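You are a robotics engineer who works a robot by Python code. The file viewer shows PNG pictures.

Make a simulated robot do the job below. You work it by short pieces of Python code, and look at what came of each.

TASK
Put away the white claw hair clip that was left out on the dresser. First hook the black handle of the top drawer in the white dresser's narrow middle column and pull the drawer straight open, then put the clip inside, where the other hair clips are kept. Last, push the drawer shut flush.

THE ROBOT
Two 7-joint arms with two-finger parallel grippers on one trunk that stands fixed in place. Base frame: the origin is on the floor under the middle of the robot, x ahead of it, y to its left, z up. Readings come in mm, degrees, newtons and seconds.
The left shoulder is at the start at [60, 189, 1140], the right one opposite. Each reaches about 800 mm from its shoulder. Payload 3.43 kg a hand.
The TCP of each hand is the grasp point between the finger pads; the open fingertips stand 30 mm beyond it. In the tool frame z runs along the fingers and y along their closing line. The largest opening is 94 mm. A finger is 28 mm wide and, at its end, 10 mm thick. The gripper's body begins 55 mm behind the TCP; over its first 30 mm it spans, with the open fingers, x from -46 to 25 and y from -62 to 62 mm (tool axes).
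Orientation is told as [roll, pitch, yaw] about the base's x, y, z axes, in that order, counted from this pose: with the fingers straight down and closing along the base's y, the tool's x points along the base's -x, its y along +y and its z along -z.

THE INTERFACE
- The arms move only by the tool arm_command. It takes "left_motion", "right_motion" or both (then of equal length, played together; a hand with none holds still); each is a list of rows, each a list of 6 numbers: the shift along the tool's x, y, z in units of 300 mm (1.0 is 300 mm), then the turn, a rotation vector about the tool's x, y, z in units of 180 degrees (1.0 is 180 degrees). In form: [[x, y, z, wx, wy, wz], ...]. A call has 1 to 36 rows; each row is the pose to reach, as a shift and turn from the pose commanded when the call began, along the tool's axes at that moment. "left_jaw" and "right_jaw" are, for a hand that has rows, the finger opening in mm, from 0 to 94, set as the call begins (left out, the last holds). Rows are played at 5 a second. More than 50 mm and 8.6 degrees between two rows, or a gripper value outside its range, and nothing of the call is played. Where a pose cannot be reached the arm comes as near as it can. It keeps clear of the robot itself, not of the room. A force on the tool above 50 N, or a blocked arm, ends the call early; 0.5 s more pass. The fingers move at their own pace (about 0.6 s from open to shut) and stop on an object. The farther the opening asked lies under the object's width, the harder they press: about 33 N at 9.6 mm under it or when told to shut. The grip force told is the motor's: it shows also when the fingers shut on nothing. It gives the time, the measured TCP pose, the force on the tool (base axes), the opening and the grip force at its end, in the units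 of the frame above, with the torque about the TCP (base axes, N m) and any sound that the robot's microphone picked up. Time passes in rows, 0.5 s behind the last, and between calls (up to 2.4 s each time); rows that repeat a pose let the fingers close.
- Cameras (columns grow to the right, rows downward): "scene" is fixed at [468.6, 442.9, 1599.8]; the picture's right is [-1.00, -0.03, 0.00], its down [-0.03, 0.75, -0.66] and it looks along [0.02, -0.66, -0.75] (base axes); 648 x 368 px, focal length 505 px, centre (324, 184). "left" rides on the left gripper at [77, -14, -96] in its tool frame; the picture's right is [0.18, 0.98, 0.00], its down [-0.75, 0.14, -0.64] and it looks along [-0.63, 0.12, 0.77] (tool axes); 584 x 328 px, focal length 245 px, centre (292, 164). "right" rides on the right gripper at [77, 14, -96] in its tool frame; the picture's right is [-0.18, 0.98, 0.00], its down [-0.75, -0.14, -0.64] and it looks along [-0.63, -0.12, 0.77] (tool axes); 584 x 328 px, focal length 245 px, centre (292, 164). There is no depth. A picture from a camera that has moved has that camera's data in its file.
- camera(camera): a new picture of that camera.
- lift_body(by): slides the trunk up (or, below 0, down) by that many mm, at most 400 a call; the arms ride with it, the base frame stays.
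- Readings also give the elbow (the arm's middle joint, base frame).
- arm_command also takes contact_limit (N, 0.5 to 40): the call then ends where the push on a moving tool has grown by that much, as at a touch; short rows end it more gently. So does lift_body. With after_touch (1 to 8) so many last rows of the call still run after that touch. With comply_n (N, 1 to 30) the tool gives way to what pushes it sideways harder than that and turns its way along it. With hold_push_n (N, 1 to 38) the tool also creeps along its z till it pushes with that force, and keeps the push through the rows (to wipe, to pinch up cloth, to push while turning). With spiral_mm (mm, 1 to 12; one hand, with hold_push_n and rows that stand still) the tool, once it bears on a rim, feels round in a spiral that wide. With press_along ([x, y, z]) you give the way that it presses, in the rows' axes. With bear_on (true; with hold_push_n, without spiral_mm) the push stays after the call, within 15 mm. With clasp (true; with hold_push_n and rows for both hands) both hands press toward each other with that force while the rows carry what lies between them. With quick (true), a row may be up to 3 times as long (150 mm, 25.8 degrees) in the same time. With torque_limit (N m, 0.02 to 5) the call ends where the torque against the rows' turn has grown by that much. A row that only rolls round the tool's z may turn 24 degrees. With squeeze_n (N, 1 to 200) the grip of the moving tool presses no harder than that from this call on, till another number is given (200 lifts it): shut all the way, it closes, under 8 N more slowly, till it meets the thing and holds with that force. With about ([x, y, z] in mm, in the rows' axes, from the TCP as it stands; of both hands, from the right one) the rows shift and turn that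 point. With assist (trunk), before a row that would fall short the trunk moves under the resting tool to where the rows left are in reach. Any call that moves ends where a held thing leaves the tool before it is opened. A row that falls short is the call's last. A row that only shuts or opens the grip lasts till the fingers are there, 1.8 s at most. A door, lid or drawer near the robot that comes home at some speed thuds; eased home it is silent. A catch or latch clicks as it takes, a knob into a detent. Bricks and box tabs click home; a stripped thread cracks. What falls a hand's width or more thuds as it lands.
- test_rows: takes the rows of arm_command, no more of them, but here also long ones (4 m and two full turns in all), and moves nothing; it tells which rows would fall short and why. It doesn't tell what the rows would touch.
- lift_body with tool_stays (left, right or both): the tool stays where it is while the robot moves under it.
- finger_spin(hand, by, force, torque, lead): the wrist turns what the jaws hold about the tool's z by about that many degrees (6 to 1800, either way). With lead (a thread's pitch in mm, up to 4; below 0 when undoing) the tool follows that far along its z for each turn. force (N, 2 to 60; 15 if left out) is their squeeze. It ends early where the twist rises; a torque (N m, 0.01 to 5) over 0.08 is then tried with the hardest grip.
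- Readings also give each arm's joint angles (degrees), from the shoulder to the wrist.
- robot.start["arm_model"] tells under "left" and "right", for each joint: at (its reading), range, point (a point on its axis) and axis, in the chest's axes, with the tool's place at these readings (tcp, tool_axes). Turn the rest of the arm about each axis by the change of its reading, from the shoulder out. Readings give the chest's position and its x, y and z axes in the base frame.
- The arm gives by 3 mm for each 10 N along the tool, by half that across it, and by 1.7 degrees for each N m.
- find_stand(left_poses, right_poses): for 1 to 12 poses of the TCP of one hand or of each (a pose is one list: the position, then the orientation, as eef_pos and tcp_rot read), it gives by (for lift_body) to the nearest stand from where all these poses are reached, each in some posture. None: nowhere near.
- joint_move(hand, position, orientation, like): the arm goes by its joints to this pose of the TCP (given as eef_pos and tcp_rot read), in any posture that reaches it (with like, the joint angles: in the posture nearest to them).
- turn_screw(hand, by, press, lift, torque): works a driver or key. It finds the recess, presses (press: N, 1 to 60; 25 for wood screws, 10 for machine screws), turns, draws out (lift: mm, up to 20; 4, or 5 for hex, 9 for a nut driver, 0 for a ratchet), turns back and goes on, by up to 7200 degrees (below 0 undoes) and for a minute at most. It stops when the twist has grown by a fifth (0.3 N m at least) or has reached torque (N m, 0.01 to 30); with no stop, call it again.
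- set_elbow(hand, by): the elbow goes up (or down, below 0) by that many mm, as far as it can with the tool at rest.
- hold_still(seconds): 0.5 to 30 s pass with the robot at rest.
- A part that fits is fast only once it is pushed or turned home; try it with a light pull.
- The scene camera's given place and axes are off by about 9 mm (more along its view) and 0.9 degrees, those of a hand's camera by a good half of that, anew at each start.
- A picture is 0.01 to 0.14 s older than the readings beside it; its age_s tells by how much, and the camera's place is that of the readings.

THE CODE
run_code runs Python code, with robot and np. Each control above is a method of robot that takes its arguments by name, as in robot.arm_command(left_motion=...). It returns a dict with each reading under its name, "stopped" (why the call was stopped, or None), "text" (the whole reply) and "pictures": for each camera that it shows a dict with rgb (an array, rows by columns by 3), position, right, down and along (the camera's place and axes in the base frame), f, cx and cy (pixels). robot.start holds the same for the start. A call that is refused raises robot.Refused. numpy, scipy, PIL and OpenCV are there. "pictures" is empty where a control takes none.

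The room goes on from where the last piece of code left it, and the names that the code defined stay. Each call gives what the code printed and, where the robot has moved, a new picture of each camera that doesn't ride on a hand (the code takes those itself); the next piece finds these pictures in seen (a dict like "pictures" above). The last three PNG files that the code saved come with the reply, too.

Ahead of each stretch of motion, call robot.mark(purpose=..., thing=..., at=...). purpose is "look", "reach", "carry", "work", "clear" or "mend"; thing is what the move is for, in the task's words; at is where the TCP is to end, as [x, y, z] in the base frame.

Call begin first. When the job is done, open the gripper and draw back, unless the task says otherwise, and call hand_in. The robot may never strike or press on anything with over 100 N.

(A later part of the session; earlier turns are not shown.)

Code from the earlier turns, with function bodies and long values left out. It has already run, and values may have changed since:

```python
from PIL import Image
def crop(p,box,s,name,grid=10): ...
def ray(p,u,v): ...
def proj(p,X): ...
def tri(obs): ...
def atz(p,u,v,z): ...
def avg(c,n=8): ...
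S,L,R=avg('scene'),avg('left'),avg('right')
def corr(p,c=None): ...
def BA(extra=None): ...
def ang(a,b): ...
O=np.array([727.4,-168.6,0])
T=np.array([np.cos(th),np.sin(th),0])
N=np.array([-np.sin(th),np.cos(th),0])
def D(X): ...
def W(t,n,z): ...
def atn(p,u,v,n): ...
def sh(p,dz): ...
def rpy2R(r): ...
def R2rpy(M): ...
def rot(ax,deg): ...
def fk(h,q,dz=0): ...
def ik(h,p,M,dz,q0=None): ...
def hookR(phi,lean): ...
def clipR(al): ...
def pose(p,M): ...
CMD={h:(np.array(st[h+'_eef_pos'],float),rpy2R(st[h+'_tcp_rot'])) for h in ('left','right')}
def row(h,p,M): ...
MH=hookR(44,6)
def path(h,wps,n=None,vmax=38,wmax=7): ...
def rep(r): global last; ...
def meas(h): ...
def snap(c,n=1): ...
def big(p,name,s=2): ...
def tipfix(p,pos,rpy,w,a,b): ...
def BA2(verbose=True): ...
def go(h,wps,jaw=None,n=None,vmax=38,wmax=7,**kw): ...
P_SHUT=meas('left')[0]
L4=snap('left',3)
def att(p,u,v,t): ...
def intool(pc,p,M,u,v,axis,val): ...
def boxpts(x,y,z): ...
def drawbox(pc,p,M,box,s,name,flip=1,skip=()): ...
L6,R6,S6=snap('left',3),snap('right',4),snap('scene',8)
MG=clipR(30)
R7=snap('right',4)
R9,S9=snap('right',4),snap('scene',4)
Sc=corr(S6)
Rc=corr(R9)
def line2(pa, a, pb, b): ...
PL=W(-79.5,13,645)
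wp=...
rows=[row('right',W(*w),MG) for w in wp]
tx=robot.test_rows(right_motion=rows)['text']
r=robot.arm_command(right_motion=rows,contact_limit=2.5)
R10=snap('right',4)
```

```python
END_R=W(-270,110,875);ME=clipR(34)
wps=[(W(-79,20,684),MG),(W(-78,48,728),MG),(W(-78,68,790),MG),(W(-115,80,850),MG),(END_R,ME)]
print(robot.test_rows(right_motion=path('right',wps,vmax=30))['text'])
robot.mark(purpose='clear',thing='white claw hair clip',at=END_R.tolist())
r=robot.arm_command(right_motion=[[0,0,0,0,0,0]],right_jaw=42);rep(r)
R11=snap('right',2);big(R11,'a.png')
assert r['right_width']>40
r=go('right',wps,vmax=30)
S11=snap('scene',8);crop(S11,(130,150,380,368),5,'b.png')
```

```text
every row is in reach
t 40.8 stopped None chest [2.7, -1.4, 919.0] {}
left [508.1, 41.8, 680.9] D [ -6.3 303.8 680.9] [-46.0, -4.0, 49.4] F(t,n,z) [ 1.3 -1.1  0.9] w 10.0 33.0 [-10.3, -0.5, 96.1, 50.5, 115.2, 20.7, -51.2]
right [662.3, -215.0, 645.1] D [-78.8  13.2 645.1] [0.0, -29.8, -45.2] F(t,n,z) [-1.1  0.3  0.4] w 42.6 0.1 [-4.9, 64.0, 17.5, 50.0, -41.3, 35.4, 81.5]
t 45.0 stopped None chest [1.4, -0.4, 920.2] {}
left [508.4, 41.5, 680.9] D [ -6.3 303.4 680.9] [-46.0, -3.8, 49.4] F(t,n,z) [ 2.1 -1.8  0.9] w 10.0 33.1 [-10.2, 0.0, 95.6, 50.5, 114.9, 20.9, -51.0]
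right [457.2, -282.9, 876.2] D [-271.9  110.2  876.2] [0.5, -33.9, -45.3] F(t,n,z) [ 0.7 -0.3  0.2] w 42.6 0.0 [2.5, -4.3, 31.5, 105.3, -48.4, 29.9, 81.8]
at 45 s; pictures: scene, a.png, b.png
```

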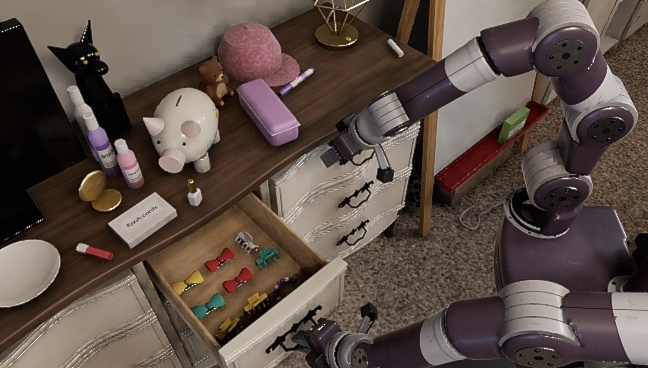

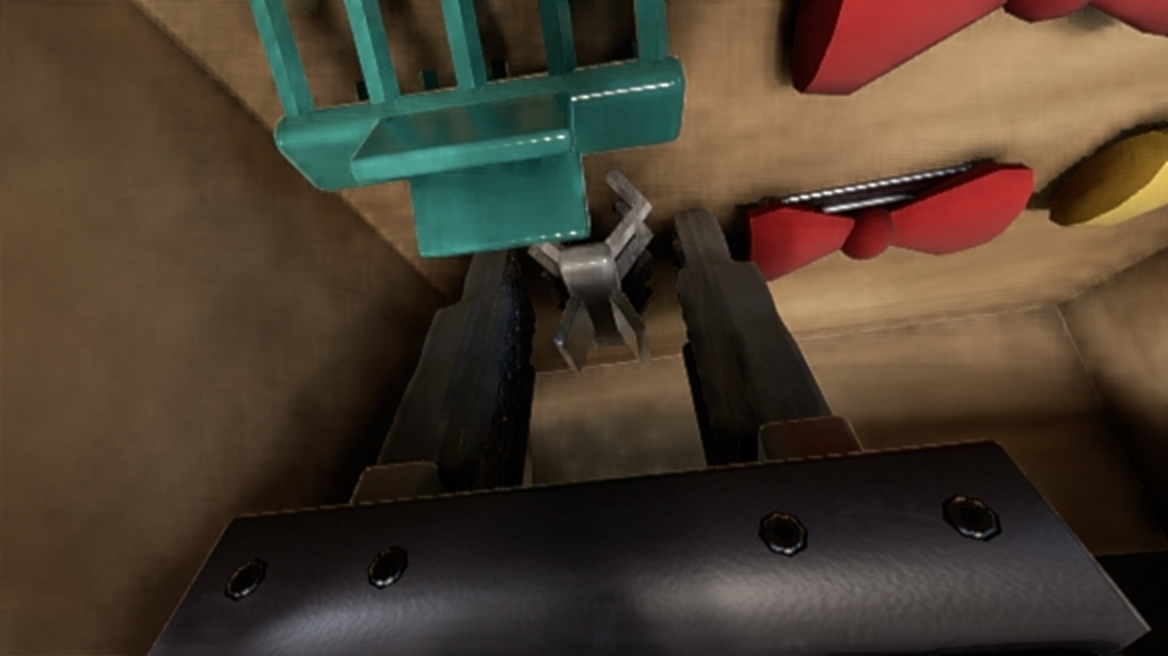

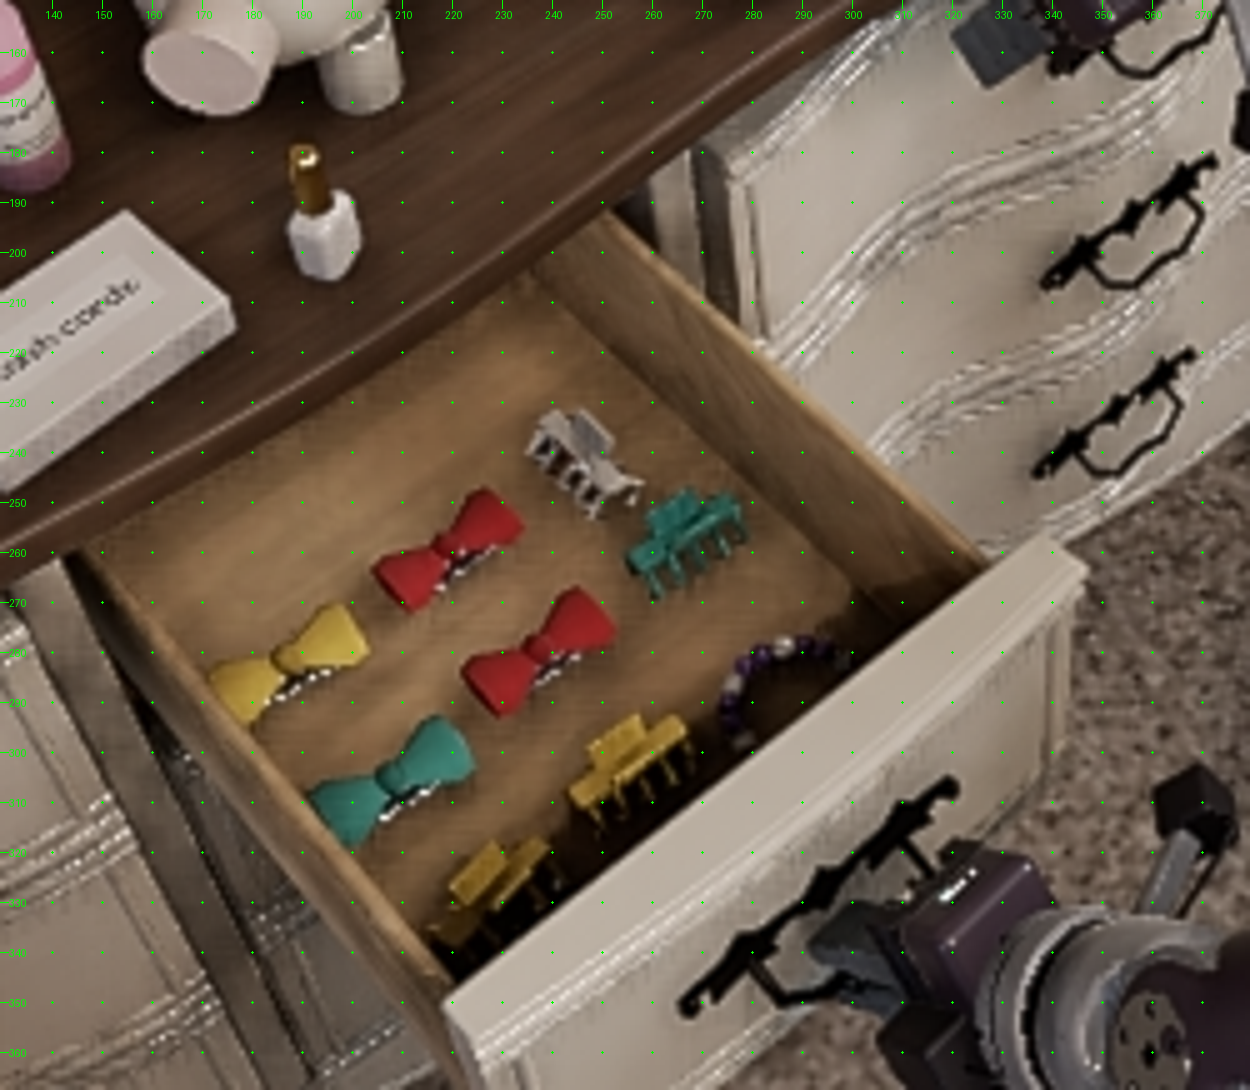

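```python
robot.mark(purpose='work',thing='top drawer of the middle column, push shut',at=P_SHUT.tolist())
g2=CMD['left'][0];print(D(g2),D(P_SHUT))
r=go('left',[(W(-6.6,48,681.3),MH)],vmax=15,comply_n=8)
assert not r['stopped']
CMD['left']=(meas('left')[0],MH);d0=D(CMD['left'][0])
rows=[row('left',W(d0[0],nn,d0[2]),MH) for nn in list(np.linspace(d0[1],36,5)[1:])+list(np.arange(34.5,24,-1.5))]
tx=robot.test_rows(left_motion=rows)['text'];print(tx)
r=robot.arm_command(left_motion=rows,contact_limit=10);rep(r);print(r['text']);CMD['left']=(meas('left')[0],MH)
L12,S12=snap('left',3),snap('scene',8);big(L12,'a.png');big(L4,'b.png')
```

```text
[ -7.1 302.8 680.8] [ -6.4  31.4 681.6]
t 50.2 stopped None chest [1.6, -0.7, 920.2] {}
left [688.4, -138.1, 680.1] D [ -6.   49.1 680.1] [-45.5, -4.0, 49.5] F(t,n,z) [-1.6  4.5 -1. ] w 9.9 32.7 [-25.1, 84.2, -11.9, 52.5, 39.4, 12.9, 37.7]
right [457.3, -283.1, 876.2] D [-272.   110.   876.2] [0.5, -33.9, -45.5] F(t,n,z) [-0.8  0.6  0.5] w 42.6 0.1 [2.4, -4.3, 31.5, 105.3, -48.4, 30.0, 81.8]
every row is in reach
t 52.8 stopped stopped in row 11 (left hand): the force on the tool changed by as much as was asked; the commanded pose now lies on the row's line, as far along as the tool got chest [1.5, -0.8, 920.2] {}
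left [699.7, -151.3, 681.4] D [ -7.4  31.8 681.4] [-45.4, -4.0, 49.5] F(t,n,z) [-1.6  4.8  1. ] w 9.9 33.5 [-25.8, 92.3, -14.3, 37.9, 22.5, 20.5, 55.6]
right [456.9, -283.7, 876.1] D [-272.7  109.9  876.1] [0.5, -33.9, -45.5] F(t,n,z) [-0.1 -0.5  0.2] w 42.6 0.1 [2.5, -4.3, 31.5, 105.2, -48.4, 30.0, 81.8]
t: 52.8
left_eef_pos: [699.7, -151.3, 681.4]
left_tcp_rot: [-45.4, -4.0, 49.5]
left_ft_force: [-4.5, 2.3, 1.0]
left_wrist_torque: [-0.11, 0.14, -0.04]
left_width: 9.9
left_finger_force: 33.5
left_joint angles: [-25.8, 92.3, -14.3, 37.9, 22.5, 20.5, 55.6]
left_elbow: [351.2, 46.1, 910.8]
right_eef_pos: [456.9, -283.7, 876.1]
right_tcp_rot: [0.5, -33.9, -45.5]
right_ft_force: [0.3, -0.4, 0.2]
right_wrist_torque: [0.01, -0.01, 0.0]
right_width: 42.6
right_finger_force: 0.1
right_joint angles: [2.5, -4.3, 31.5, 105.2, -48.4, 30.0, 81.8]
right_elbow: [151.0, -194.1, 1204.7]
left joints allow a turn about the tool's z of: [230.0, -120.0]
trunk travel left (down, up): [-492.0, 498.0]
chest position: [1.5, -0.8, 920.2]
chest axes: [[1.0, -0.0002, -0.0014], [0.0002, 1.0, 0.0006], [0.0014, -0.0006, 1.0]]
stopped in row 11 (left hand): the force on the tool changed by as much as was asked; the commanded pose now lies on the row's line, as far along as the tool got
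at 53 s; pictures: scene, a.png, b.png
```

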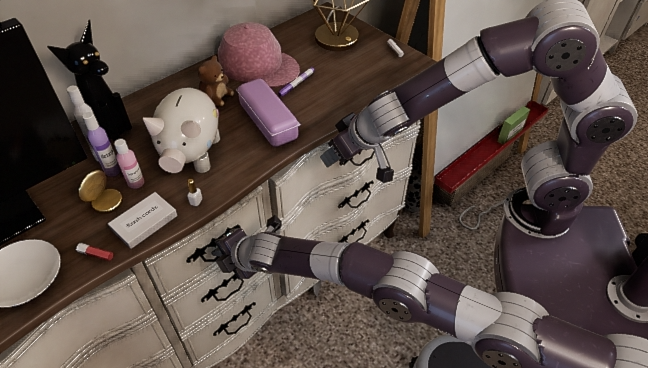

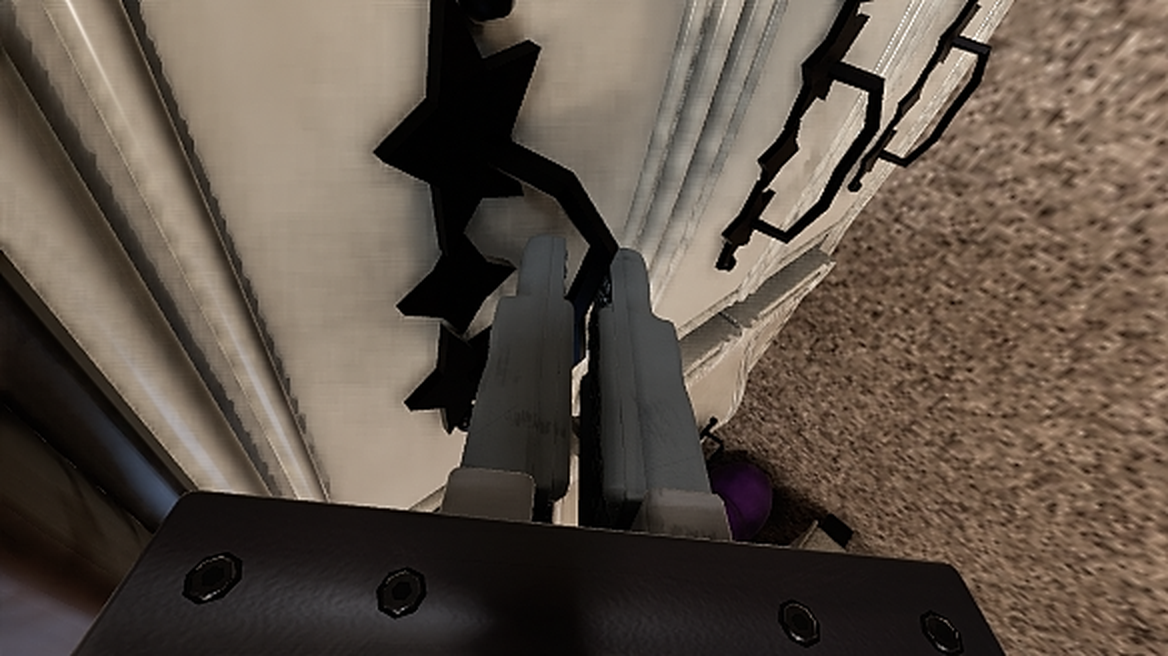

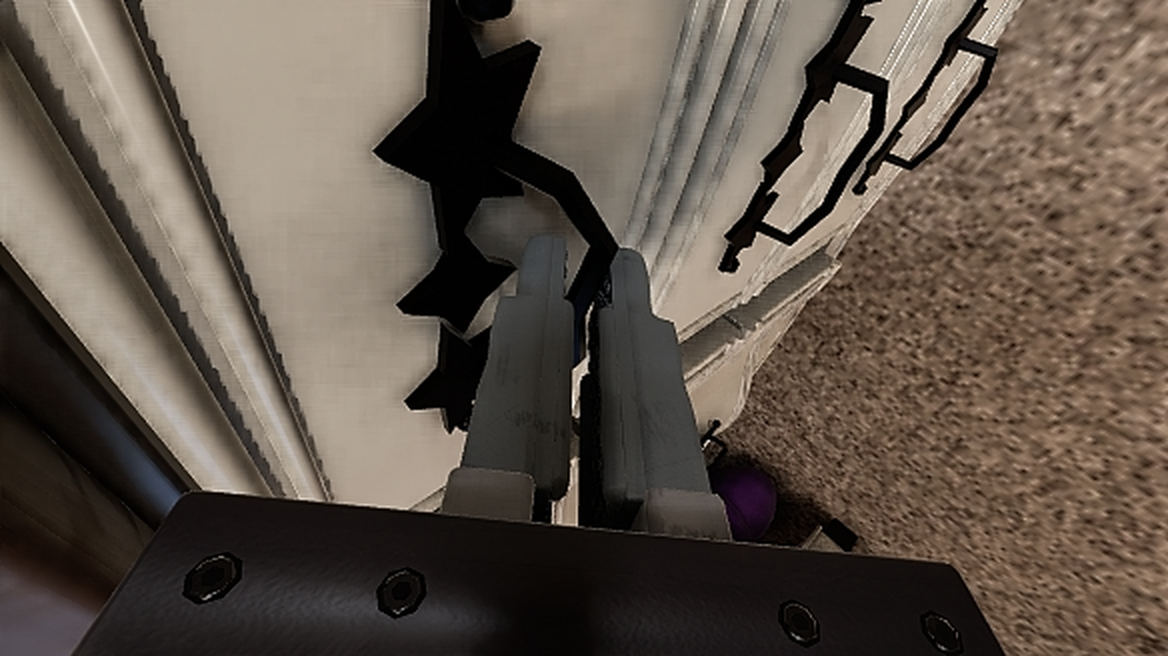

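```python
g3=CMD['left'][0];END_L=g3-150*MH[:,2]+N*30
robot.mark(purpose='clear',thing='black handle of the top middle drawer',at=END_L.tolist())
r=robot.arm_command(left_motion=[[0,0,0,0,0,0]],left_jaw=21);rep(r)
assert r['left_width']>19
r=go('left',[(g3-70*MH[:,2],MH)],vmax=22)
r=go('left',[(END_L,MH)],vmax=30,jaw=80)
S13,L13=snap('scene',10),snap('left',3)
a=crop(S,(130,170,300,345),4,'a.png',0);b=crop(S13,(130,170,300,345),4,'a.png',0)
im=Image.new('RGB',(a.width*2,a.height));im.paste(a,(0,0));im.paste(b,(a.width,0));im.save('a.png')
df=np.abs(S['rgb'].astype(int)-S13['rgb'].astype(int));Image.fromarray(np.clip(df*4,0,255).astype(np.uint8)).resize((1296,736)).save('b.png')
big(L13,'c.png')
def cen(p,box):
    x0,y0,x1,y1=box;g=p['rgb'][y0:y1,x0:x1].astype(float).mean(2);w=np.clip(.6-g/np.median(g),0,None);yy,xx=np.mgrid[y0:y1,x0:x1];return np.array([(w*xx).sum(),(w*yy).sum()])/w.sum()
print(cen(S,(184,230,242,265)),cen(S13,(184,230,242,265)))
```

```text
t 54.0 stopped None chest [1.4, -0.8, 919.3] {}
left [701.1, -150.3, 680.2] D [ -5.7  31.5 680.2] [-45.1, -4.0, 49.5] F(t,n,z) [0.8 0.8 0.7] w 20.7 0.1 [-25.8, 92.2, -14.1, 37.8, 22.0, 20.6, 56.0]
right [457.0, -283.5, 876.0] D [-272.4  110.   876. ] [0.5, -33.9, -45.5] F(t,n,z) [-0.1 -1.2  0.3] w 42.6 0.1 [2.4, -4.4, 31.5, 105.3, -48.4, 30.0, 81.8]
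t 55.6 stopped None chest [1.3, -0.8, 919.3] {}
left [661.6, -120.0, 729.2] D [-12.2  80.9 729.2] [-46.2, -4.0, 49.7] F(t,n,z) [0.4 0.2 0.3] w 20.7 0.0 [-24.6, 67.5, -5.6, 69.7, 73.5, 9.0, 2.9]
right [457.1, -283.5, 876.0] D [-272.4  109.9  876. ] [0.5, -33.9, -45.5] F(t,n,z) [0.1 0.3 0.3] w 42.6 0.1 [2.4, -4.3, 31.5, 105.3, -48.4, 30.0, 81.8]
t 57.0 stopped None chest [1.1, 0.6, 921.7] {}
left [594.7, -65.3, 783.9] D [-20.8 166.9 783.9] [-46.2, -4.0, 49.7] F(t,n,z) [ 0.6 -0.1  0.1] w 80.1 0.0 [-21.8, 40.4, 10.5, 90.2, 121.2, 12.4, -47.7]
right [457.1, -283.3, 876.0] D [-272.2  110.   876. ] [0.5, -33.9, -45.4] F(t,n,z) [-0.   1.  -0.7] w 42.6 0.0 [2.4, -4.2, 31.6, 105.2, -48.5, 29.9, 82.0]
[210.85 246.14] [210.58 246.  ]
at 57 s; pictures: scene, a.png, b.png, c.png
```

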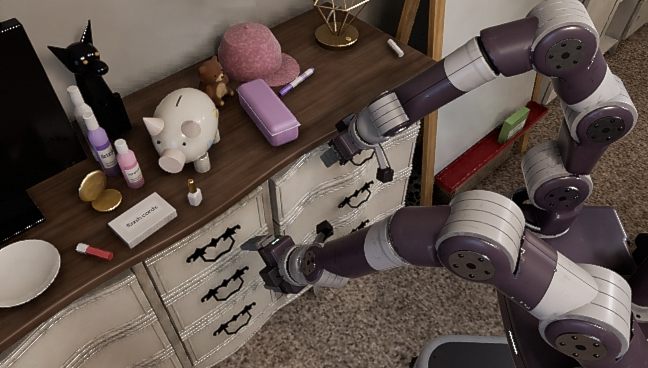

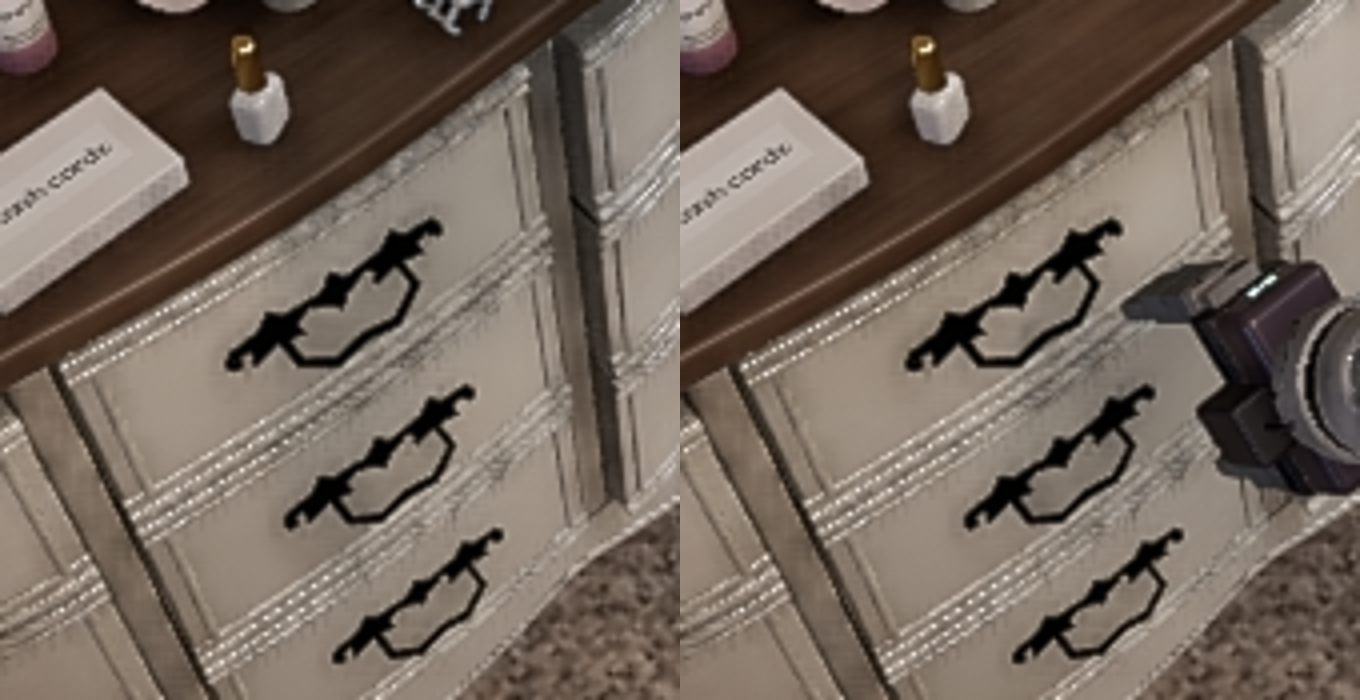

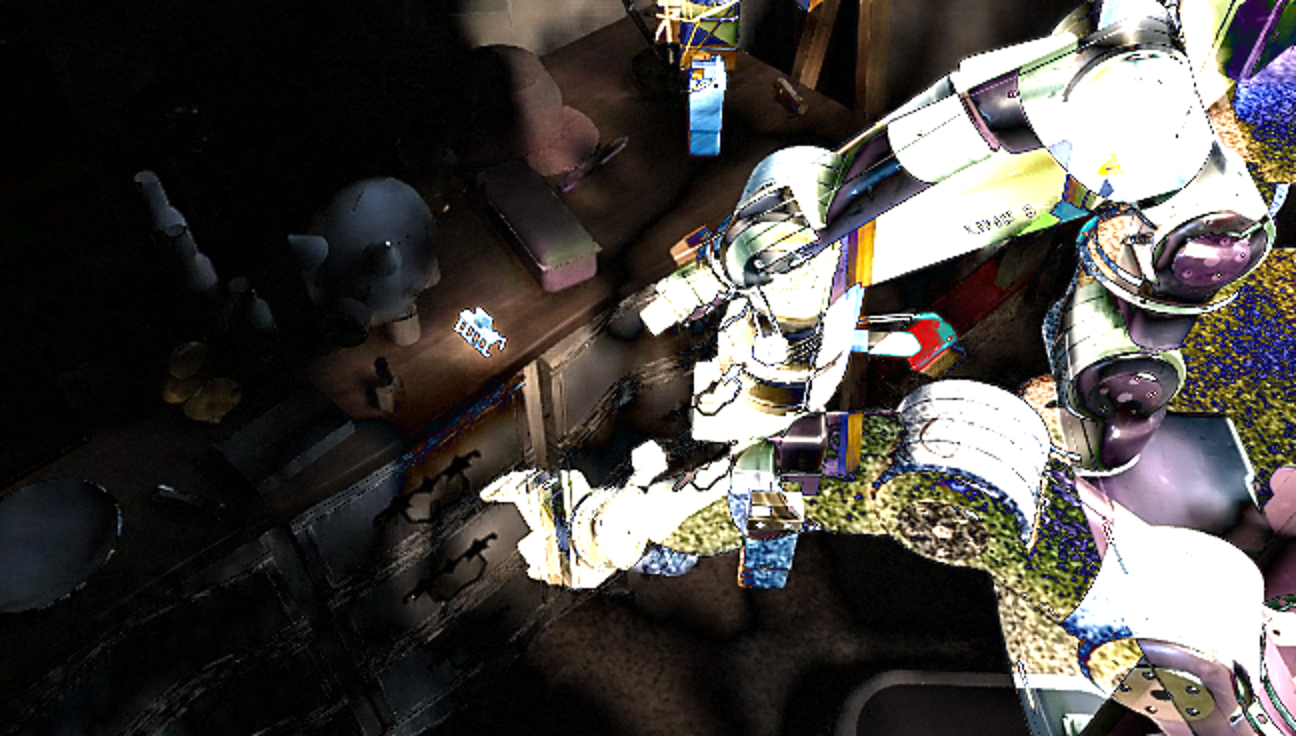

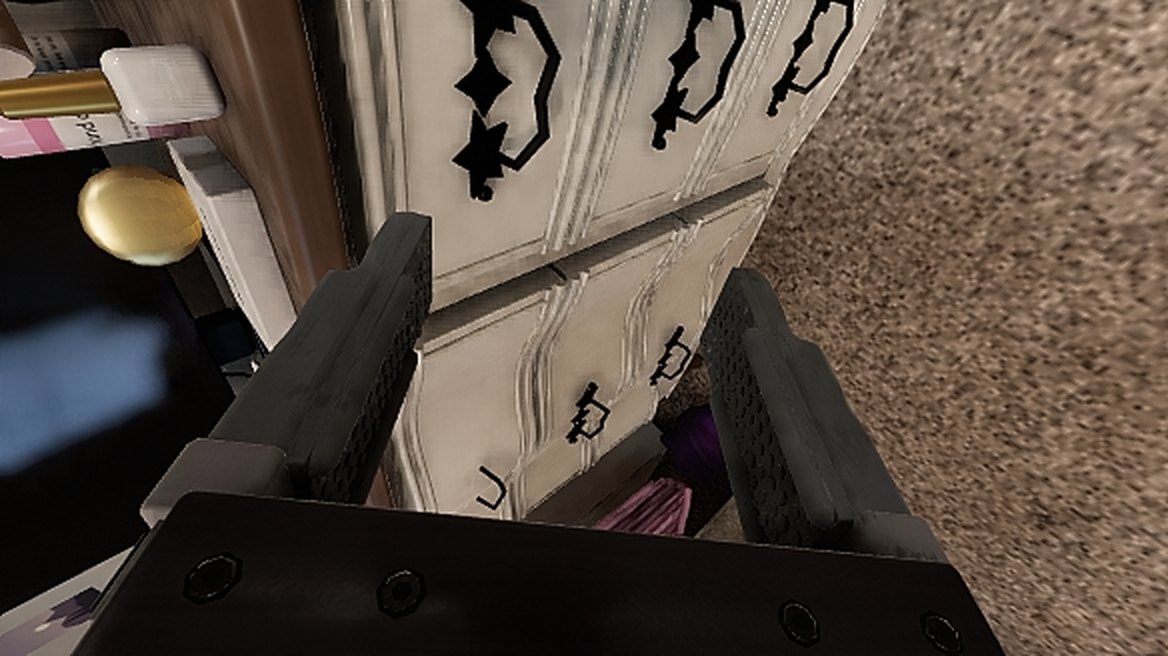

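Request:
hand_in()

```text
Handed in.
```

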